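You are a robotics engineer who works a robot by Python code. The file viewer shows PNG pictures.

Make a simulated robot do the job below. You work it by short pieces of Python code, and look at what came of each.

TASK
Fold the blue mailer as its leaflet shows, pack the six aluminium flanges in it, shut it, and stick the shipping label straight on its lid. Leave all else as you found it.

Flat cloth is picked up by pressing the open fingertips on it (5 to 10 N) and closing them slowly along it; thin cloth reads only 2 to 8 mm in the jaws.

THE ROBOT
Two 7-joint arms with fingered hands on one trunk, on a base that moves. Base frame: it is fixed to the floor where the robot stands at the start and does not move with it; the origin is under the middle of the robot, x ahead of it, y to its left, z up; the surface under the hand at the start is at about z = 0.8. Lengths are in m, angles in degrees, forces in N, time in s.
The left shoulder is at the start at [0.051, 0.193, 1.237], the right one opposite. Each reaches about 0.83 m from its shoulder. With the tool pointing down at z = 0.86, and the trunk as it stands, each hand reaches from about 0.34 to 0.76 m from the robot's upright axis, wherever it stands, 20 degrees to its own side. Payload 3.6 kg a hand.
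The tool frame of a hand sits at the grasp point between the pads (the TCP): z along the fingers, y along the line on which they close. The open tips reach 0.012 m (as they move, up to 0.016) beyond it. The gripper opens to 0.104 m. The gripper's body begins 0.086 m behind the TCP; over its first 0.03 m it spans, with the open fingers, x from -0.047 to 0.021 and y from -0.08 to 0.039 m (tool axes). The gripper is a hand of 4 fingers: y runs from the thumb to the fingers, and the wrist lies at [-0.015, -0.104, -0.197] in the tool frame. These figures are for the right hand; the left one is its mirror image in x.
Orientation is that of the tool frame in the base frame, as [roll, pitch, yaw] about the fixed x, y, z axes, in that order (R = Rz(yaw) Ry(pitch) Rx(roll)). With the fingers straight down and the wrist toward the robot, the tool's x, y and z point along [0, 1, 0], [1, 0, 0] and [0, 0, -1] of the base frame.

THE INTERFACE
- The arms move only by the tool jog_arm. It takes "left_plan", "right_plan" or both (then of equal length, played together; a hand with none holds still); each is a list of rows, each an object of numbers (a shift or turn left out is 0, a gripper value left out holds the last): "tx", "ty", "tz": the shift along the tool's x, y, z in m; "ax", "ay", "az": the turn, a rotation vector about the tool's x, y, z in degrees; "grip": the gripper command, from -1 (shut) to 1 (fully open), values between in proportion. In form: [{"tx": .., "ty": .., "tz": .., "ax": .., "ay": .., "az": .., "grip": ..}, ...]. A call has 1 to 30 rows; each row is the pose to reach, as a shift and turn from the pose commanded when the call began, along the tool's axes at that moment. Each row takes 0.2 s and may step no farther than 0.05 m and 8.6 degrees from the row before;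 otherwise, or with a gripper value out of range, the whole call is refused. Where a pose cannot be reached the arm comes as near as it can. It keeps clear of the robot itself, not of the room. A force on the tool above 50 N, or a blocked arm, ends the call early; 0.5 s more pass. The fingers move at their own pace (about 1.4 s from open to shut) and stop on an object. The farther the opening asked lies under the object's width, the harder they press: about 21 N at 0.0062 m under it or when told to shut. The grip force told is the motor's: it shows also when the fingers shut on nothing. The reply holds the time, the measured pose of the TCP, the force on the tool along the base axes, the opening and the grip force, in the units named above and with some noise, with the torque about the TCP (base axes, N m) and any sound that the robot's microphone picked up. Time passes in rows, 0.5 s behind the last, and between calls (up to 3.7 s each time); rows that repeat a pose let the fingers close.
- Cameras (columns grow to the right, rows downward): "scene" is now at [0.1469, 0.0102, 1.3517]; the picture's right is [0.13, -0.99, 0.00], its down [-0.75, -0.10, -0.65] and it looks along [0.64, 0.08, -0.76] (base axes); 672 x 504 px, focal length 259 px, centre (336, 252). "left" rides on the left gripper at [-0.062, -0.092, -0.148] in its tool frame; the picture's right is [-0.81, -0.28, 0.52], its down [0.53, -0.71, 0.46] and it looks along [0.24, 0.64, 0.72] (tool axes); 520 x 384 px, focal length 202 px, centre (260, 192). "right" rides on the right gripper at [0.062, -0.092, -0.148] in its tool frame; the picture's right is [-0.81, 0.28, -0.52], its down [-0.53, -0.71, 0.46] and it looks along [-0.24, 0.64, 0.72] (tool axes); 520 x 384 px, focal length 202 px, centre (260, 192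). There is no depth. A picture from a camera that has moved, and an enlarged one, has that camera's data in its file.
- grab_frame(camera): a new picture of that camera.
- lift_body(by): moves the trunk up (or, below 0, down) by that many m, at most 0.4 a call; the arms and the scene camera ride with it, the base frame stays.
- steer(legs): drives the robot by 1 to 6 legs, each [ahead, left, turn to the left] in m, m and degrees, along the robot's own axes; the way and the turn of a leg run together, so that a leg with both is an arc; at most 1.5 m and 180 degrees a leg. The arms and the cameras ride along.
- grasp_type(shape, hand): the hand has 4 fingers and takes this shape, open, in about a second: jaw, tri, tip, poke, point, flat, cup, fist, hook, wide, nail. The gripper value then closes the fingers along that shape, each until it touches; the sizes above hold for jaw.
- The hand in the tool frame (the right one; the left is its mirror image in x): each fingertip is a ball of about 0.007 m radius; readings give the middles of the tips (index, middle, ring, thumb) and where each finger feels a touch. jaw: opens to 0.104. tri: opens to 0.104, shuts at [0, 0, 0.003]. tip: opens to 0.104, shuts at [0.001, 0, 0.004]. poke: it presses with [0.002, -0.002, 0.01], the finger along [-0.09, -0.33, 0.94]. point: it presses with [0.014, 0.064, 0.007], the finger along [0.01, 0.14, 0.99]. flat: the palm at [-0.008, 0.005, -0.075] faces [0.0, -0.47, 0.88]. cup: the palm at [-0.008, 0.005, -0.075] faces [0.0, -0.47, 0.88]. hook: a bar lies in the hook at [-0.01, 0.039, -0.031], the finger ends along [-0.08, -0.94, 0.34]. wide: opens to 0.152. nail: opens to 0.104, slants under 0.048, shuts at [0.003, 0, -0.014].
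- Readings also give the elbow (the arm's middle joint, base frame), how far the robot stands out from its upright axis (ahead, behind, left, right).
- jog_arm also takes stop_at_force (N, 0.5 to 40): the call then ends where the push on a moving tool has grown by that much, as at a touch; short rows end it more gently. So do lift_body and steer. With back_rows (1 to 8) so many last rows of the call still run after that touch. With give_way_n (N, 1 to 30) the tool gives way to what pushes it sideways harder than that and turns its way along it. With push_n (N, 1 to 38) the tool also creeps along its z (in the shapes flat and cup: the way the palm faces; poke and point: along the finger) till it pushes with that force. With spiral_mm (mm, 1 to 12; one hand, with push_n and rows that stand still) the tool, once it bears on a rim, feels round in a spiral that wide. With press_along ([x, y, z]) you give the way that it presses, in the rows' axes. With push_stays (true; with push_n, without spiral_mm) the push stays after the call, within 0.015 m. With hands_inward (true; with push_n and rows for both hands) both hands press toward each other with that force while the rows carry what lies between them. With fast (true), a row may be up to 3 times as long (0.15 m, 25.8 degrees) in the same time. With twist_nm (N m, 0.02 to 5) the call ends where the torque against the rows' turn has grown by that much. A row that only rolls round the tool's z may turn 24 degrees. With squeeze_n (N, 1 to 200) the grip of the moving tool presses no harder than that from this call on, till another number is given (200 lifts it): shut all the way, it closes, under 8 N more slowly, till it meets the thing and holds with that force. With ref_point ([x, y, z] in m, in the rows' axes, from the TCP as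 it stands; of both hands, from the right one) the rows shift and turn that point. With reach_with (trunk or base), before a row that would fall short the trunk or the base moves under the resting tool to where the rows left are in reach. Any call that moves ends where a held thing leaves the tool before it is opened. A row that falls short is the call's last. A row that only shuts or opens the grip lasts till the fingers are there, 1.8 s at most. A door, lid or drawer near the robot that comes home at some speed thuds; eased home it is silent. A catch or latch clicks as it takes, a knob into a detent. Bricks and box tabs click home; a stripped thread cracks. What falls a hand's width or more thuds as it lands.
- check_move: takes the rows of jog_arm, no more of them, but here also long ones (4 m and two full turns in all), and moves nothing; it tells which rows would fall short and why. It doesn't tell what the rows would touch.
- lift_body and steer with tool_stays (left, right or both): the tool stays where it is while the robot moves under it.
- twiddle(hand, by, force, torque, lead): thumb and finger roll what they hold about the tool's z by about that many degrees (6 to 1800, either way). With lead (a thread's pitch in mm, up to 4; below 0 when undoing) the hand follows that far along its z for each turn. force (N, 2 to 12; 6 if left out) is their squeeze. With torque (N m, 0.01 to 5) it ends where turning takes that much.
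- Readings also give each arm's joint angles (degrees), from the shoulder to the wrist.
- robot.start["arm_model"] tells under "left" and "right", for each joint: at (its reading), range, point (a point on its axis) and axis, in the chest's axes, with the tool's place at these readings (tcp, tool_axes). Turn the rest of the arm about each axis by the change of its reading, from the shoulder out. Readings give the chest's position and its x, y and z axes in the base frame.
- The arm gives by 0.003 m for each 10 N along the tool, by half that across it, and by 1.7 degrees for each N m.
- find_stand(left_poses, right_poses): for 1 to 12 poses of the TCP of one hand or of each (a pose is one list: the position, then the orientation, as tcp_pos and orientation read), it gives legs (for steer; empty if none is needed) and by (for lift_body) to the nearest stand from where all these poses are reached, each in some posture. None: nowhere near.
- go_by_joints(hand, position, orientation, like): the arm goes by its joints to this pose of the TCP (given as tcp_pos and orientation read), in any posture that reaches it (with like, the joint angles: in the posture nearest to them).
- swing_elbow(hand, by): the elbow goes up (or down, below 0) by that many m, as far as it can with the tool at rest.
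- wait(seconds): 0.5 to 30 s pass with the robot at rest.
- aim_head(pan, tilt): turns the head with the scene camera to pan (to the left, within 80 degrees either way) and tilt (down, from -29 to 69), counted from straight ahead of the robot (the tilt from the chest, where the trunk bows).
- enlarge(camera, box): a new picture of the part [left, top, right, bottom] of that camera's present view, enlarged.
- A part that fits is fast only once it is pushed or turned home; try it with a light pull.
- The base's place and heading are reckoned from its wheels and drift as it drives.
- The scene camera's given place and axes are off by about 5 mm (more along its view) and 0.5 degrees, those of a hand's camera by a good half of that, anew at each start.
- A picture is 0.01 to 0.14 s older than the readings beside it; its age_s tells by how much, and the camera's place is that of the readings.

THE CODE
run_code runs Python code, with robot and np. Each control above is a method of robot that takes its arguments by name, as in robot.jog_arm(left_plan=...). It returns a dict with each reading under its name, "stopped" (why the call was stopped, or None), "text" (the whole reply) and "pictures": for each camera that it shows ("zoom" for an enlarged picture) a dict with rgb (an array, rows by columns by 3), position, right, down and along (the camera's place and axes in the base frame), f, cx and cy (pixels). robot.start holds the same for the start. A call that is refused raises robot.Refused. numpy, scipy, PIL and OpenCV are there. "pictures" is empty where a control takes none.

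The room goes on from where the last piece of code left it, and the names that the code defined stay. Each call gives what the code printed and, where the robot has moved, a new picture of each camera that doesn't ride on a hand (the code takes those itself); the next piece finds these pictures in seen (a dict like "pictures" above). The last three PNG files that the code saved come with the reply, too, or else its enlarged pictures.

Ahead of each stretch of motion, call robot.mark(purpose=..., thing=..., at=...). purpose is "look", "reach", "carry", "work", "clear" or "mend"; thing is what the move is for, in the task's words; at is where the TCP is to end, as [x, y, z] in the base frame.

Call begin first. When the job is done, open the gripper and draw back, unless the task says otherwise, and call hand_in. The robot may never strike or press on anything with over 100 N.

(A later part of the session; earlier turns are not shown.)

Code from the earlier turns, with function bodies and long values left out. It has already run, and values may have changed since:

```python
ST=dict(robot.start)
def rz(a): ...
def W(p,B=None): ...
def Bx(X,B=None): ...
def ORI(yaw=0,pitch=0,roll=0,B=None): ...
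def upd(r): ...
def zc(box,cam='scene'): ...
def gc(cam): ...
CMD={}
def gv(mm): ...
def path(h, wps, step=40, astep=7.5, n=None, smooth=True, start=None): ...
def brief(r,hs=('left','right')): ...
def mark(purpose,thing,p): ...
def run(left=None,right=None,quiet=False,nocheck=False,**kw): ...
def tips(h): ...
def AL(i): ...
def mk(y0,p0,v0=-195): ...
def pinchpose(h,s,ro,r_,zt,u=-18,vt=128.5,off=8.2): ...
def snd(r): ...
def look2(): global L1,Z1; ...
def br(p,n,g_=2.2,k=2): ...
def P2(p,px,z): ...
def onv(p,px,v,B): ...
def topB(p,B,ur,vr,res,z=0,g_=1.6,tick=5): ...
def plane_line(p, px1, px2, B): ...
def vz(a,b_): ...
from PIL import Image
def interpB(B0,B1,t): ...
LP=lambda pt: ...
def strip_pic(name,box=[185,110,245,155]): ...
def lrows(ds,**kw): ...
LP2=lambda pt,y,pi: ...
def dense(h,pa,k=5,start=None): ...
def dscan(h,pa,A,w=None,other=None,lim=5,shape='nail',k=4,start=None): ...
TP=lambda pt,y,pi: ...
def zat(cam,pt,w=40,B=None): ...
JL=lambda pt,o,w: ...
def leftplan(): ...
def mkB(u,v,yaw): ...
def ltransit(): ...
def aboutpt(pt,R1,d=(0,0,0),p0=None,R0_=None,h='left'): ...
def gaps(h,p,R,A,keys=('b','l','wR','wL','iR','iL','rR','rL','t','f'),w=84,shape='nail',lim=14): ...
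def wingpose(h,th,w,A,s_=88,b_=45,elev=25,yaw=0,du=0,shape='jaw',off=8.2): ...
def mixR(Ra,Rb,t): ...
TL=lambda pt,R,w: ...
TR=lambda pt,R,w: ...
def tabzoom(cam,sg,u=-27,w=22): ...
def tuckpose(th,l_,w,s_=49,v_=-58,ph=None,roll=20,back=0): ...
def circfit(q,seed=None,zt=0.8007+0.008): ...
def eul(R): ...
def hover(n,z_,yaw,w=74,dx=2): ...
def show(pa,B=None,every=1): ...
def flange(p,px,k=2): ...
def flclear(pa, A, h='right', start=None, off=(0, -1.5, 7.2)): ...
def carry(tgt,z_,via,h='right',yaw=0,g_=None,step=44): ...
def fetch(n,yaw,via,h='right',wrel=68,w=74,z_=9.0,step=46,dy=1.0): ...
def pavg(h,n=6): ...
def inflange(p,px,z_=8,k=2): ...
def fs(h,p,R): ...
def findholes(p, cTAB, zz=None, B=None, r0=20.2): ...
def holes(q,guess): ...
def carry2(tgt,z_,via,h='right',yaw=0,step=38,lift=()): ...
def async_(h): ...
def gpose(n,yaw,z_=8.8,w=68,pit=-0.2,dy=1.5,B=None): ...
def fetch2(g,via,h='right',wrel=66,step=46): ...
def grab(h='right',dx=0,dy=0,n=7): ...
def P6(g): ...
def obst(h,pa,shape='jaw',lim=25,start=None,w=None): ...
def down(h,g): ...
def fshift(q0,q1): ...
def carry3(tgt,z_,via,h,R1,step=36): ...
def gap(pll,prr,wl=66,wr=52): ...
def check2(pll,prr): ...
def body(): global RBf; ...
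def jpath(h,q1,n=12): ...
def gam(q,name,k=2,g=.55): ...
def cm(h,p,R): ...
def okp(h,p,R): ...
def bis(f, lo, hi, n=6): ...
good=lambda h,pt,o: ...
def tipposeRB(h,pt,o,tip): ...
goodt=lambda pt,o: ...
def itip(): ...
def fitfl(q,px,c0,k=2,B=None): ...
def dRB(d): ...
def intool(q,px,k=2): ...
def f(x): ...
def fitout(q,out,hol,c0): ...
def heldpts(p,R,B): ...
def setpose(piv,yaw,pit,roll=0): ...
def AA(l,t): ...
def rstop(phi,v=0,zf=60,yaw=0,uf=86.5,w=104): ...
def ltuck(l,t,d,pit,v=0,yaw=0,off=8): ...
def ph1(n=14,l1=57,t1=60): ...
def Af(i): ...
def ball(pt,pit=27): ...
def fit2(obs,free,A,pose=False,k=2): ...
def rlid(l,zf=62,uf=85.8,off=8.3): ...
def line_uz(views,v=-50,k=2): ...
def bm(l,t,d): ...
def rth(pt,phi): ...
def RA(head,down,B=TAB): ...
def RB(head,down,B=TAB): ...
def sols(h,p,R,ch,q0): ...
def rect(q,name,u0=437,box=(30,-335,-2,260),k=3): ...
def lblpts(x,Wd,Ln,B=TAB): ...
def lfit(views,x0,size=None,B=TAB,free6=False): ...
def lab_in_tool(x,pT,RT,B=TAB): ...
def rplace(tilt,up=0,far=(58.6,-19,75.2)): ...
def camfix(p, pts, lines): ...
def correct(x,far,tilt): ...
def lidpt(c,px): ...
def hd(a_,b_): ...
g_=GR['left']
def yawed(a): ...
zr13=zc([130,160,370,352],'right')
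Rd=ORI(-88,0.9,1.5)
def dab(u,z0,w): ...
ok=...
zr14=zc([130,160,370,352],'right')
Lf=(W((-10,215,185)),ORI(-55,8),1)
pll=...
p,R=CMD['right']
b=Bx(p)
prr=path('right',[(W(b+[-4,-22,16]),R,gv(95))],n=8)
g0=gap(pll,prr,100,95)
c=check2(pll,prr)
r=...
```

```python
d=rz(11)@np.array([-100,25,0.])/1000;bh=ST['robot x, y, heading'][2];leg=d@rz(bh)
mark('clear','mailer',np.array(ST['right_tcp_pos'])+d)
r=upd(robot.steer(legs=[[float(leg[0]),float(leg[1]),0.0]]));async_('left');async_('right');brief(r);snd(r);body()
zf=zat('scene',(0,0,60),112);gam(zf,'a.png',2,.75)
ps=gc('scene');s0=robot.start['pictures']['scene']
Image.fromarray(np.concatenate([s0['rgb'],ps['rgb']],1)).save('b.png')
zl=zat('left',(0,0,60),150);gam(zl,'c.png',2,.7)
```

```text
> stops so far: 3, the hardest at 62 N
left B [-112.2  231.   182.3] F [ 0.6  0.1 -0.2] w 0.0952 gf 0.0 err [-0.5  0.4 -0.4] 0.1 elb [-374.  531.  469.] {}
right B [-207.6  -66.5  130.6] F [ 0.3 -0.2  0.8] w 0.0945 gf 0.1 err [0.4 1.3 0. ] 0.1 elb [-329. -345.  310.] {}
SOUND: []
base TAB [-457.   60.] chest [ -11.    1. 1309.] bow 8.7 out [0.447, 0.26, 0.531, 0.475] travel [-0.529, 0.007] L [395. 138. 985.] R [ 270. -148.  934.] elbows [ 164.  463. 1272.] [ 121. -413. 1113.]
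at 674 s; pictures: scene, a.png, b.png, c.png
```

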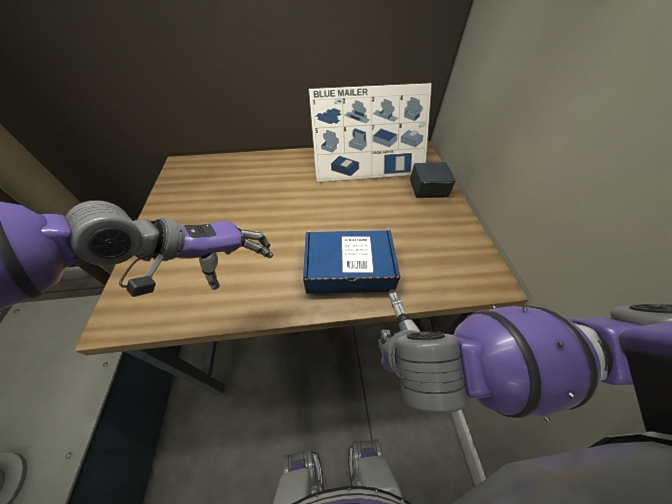

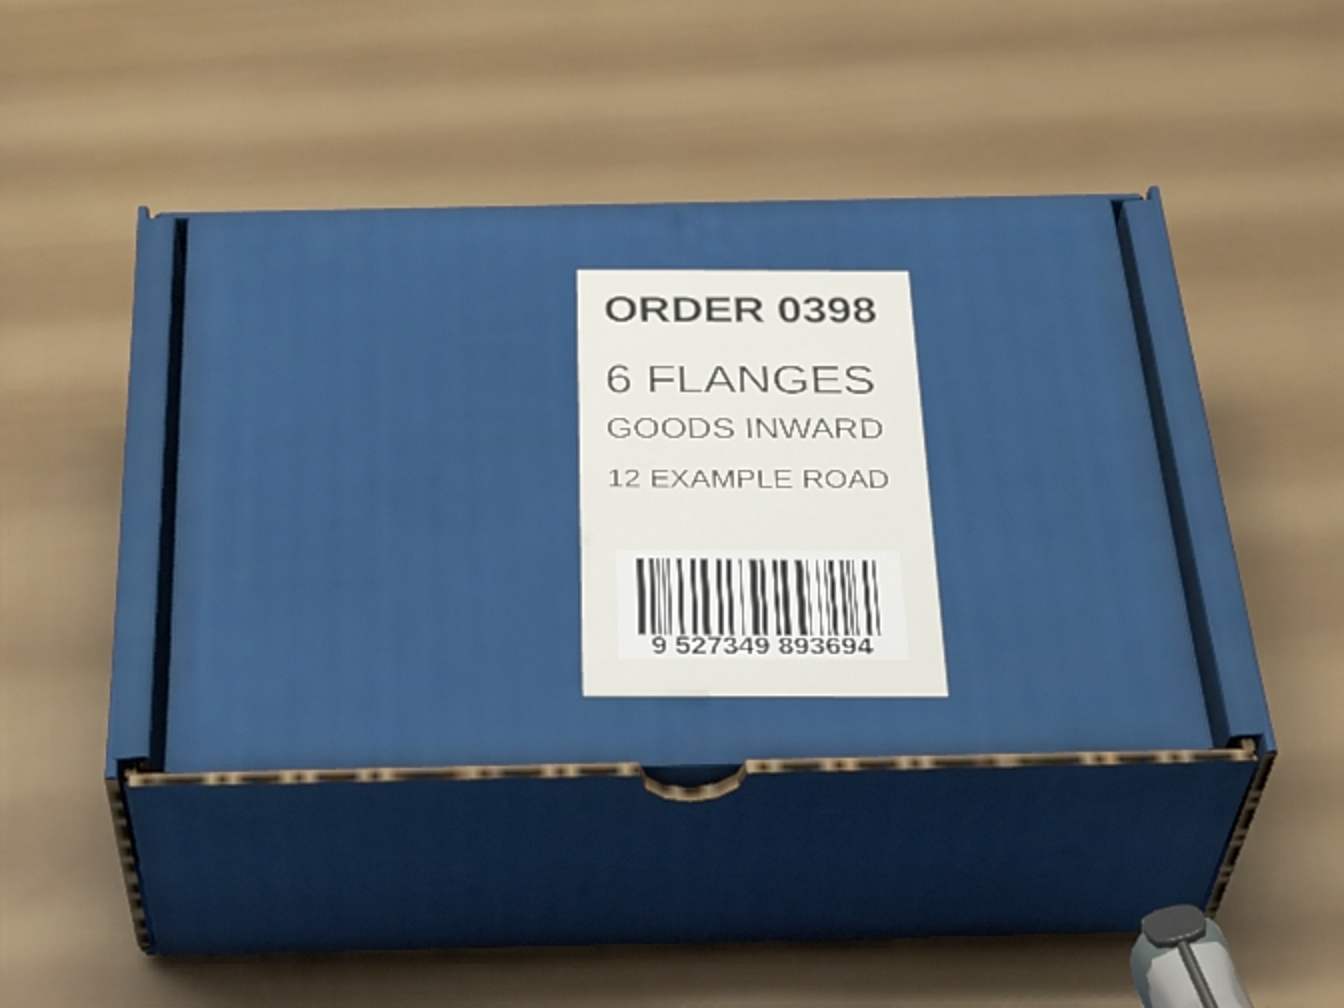

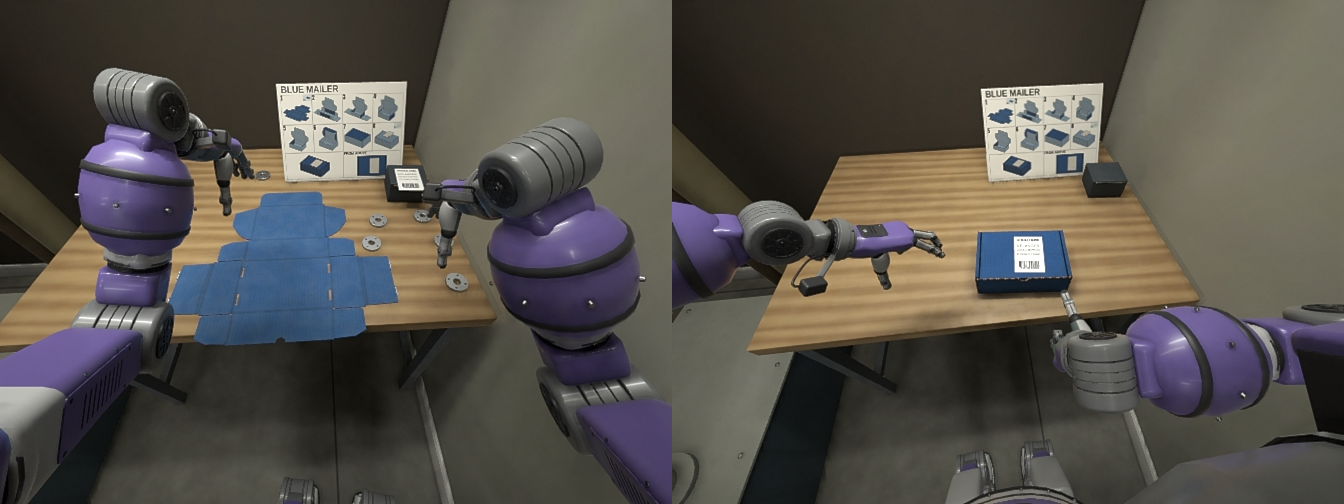

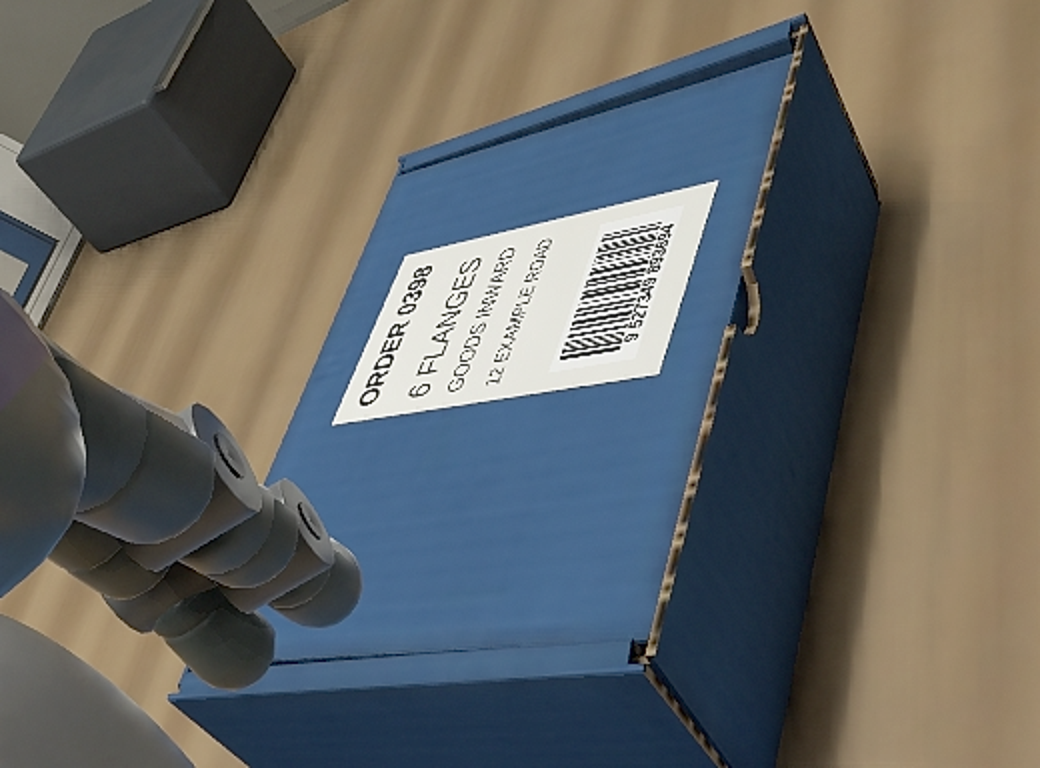

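Request:
hand_in()

```text
Handed in.
```

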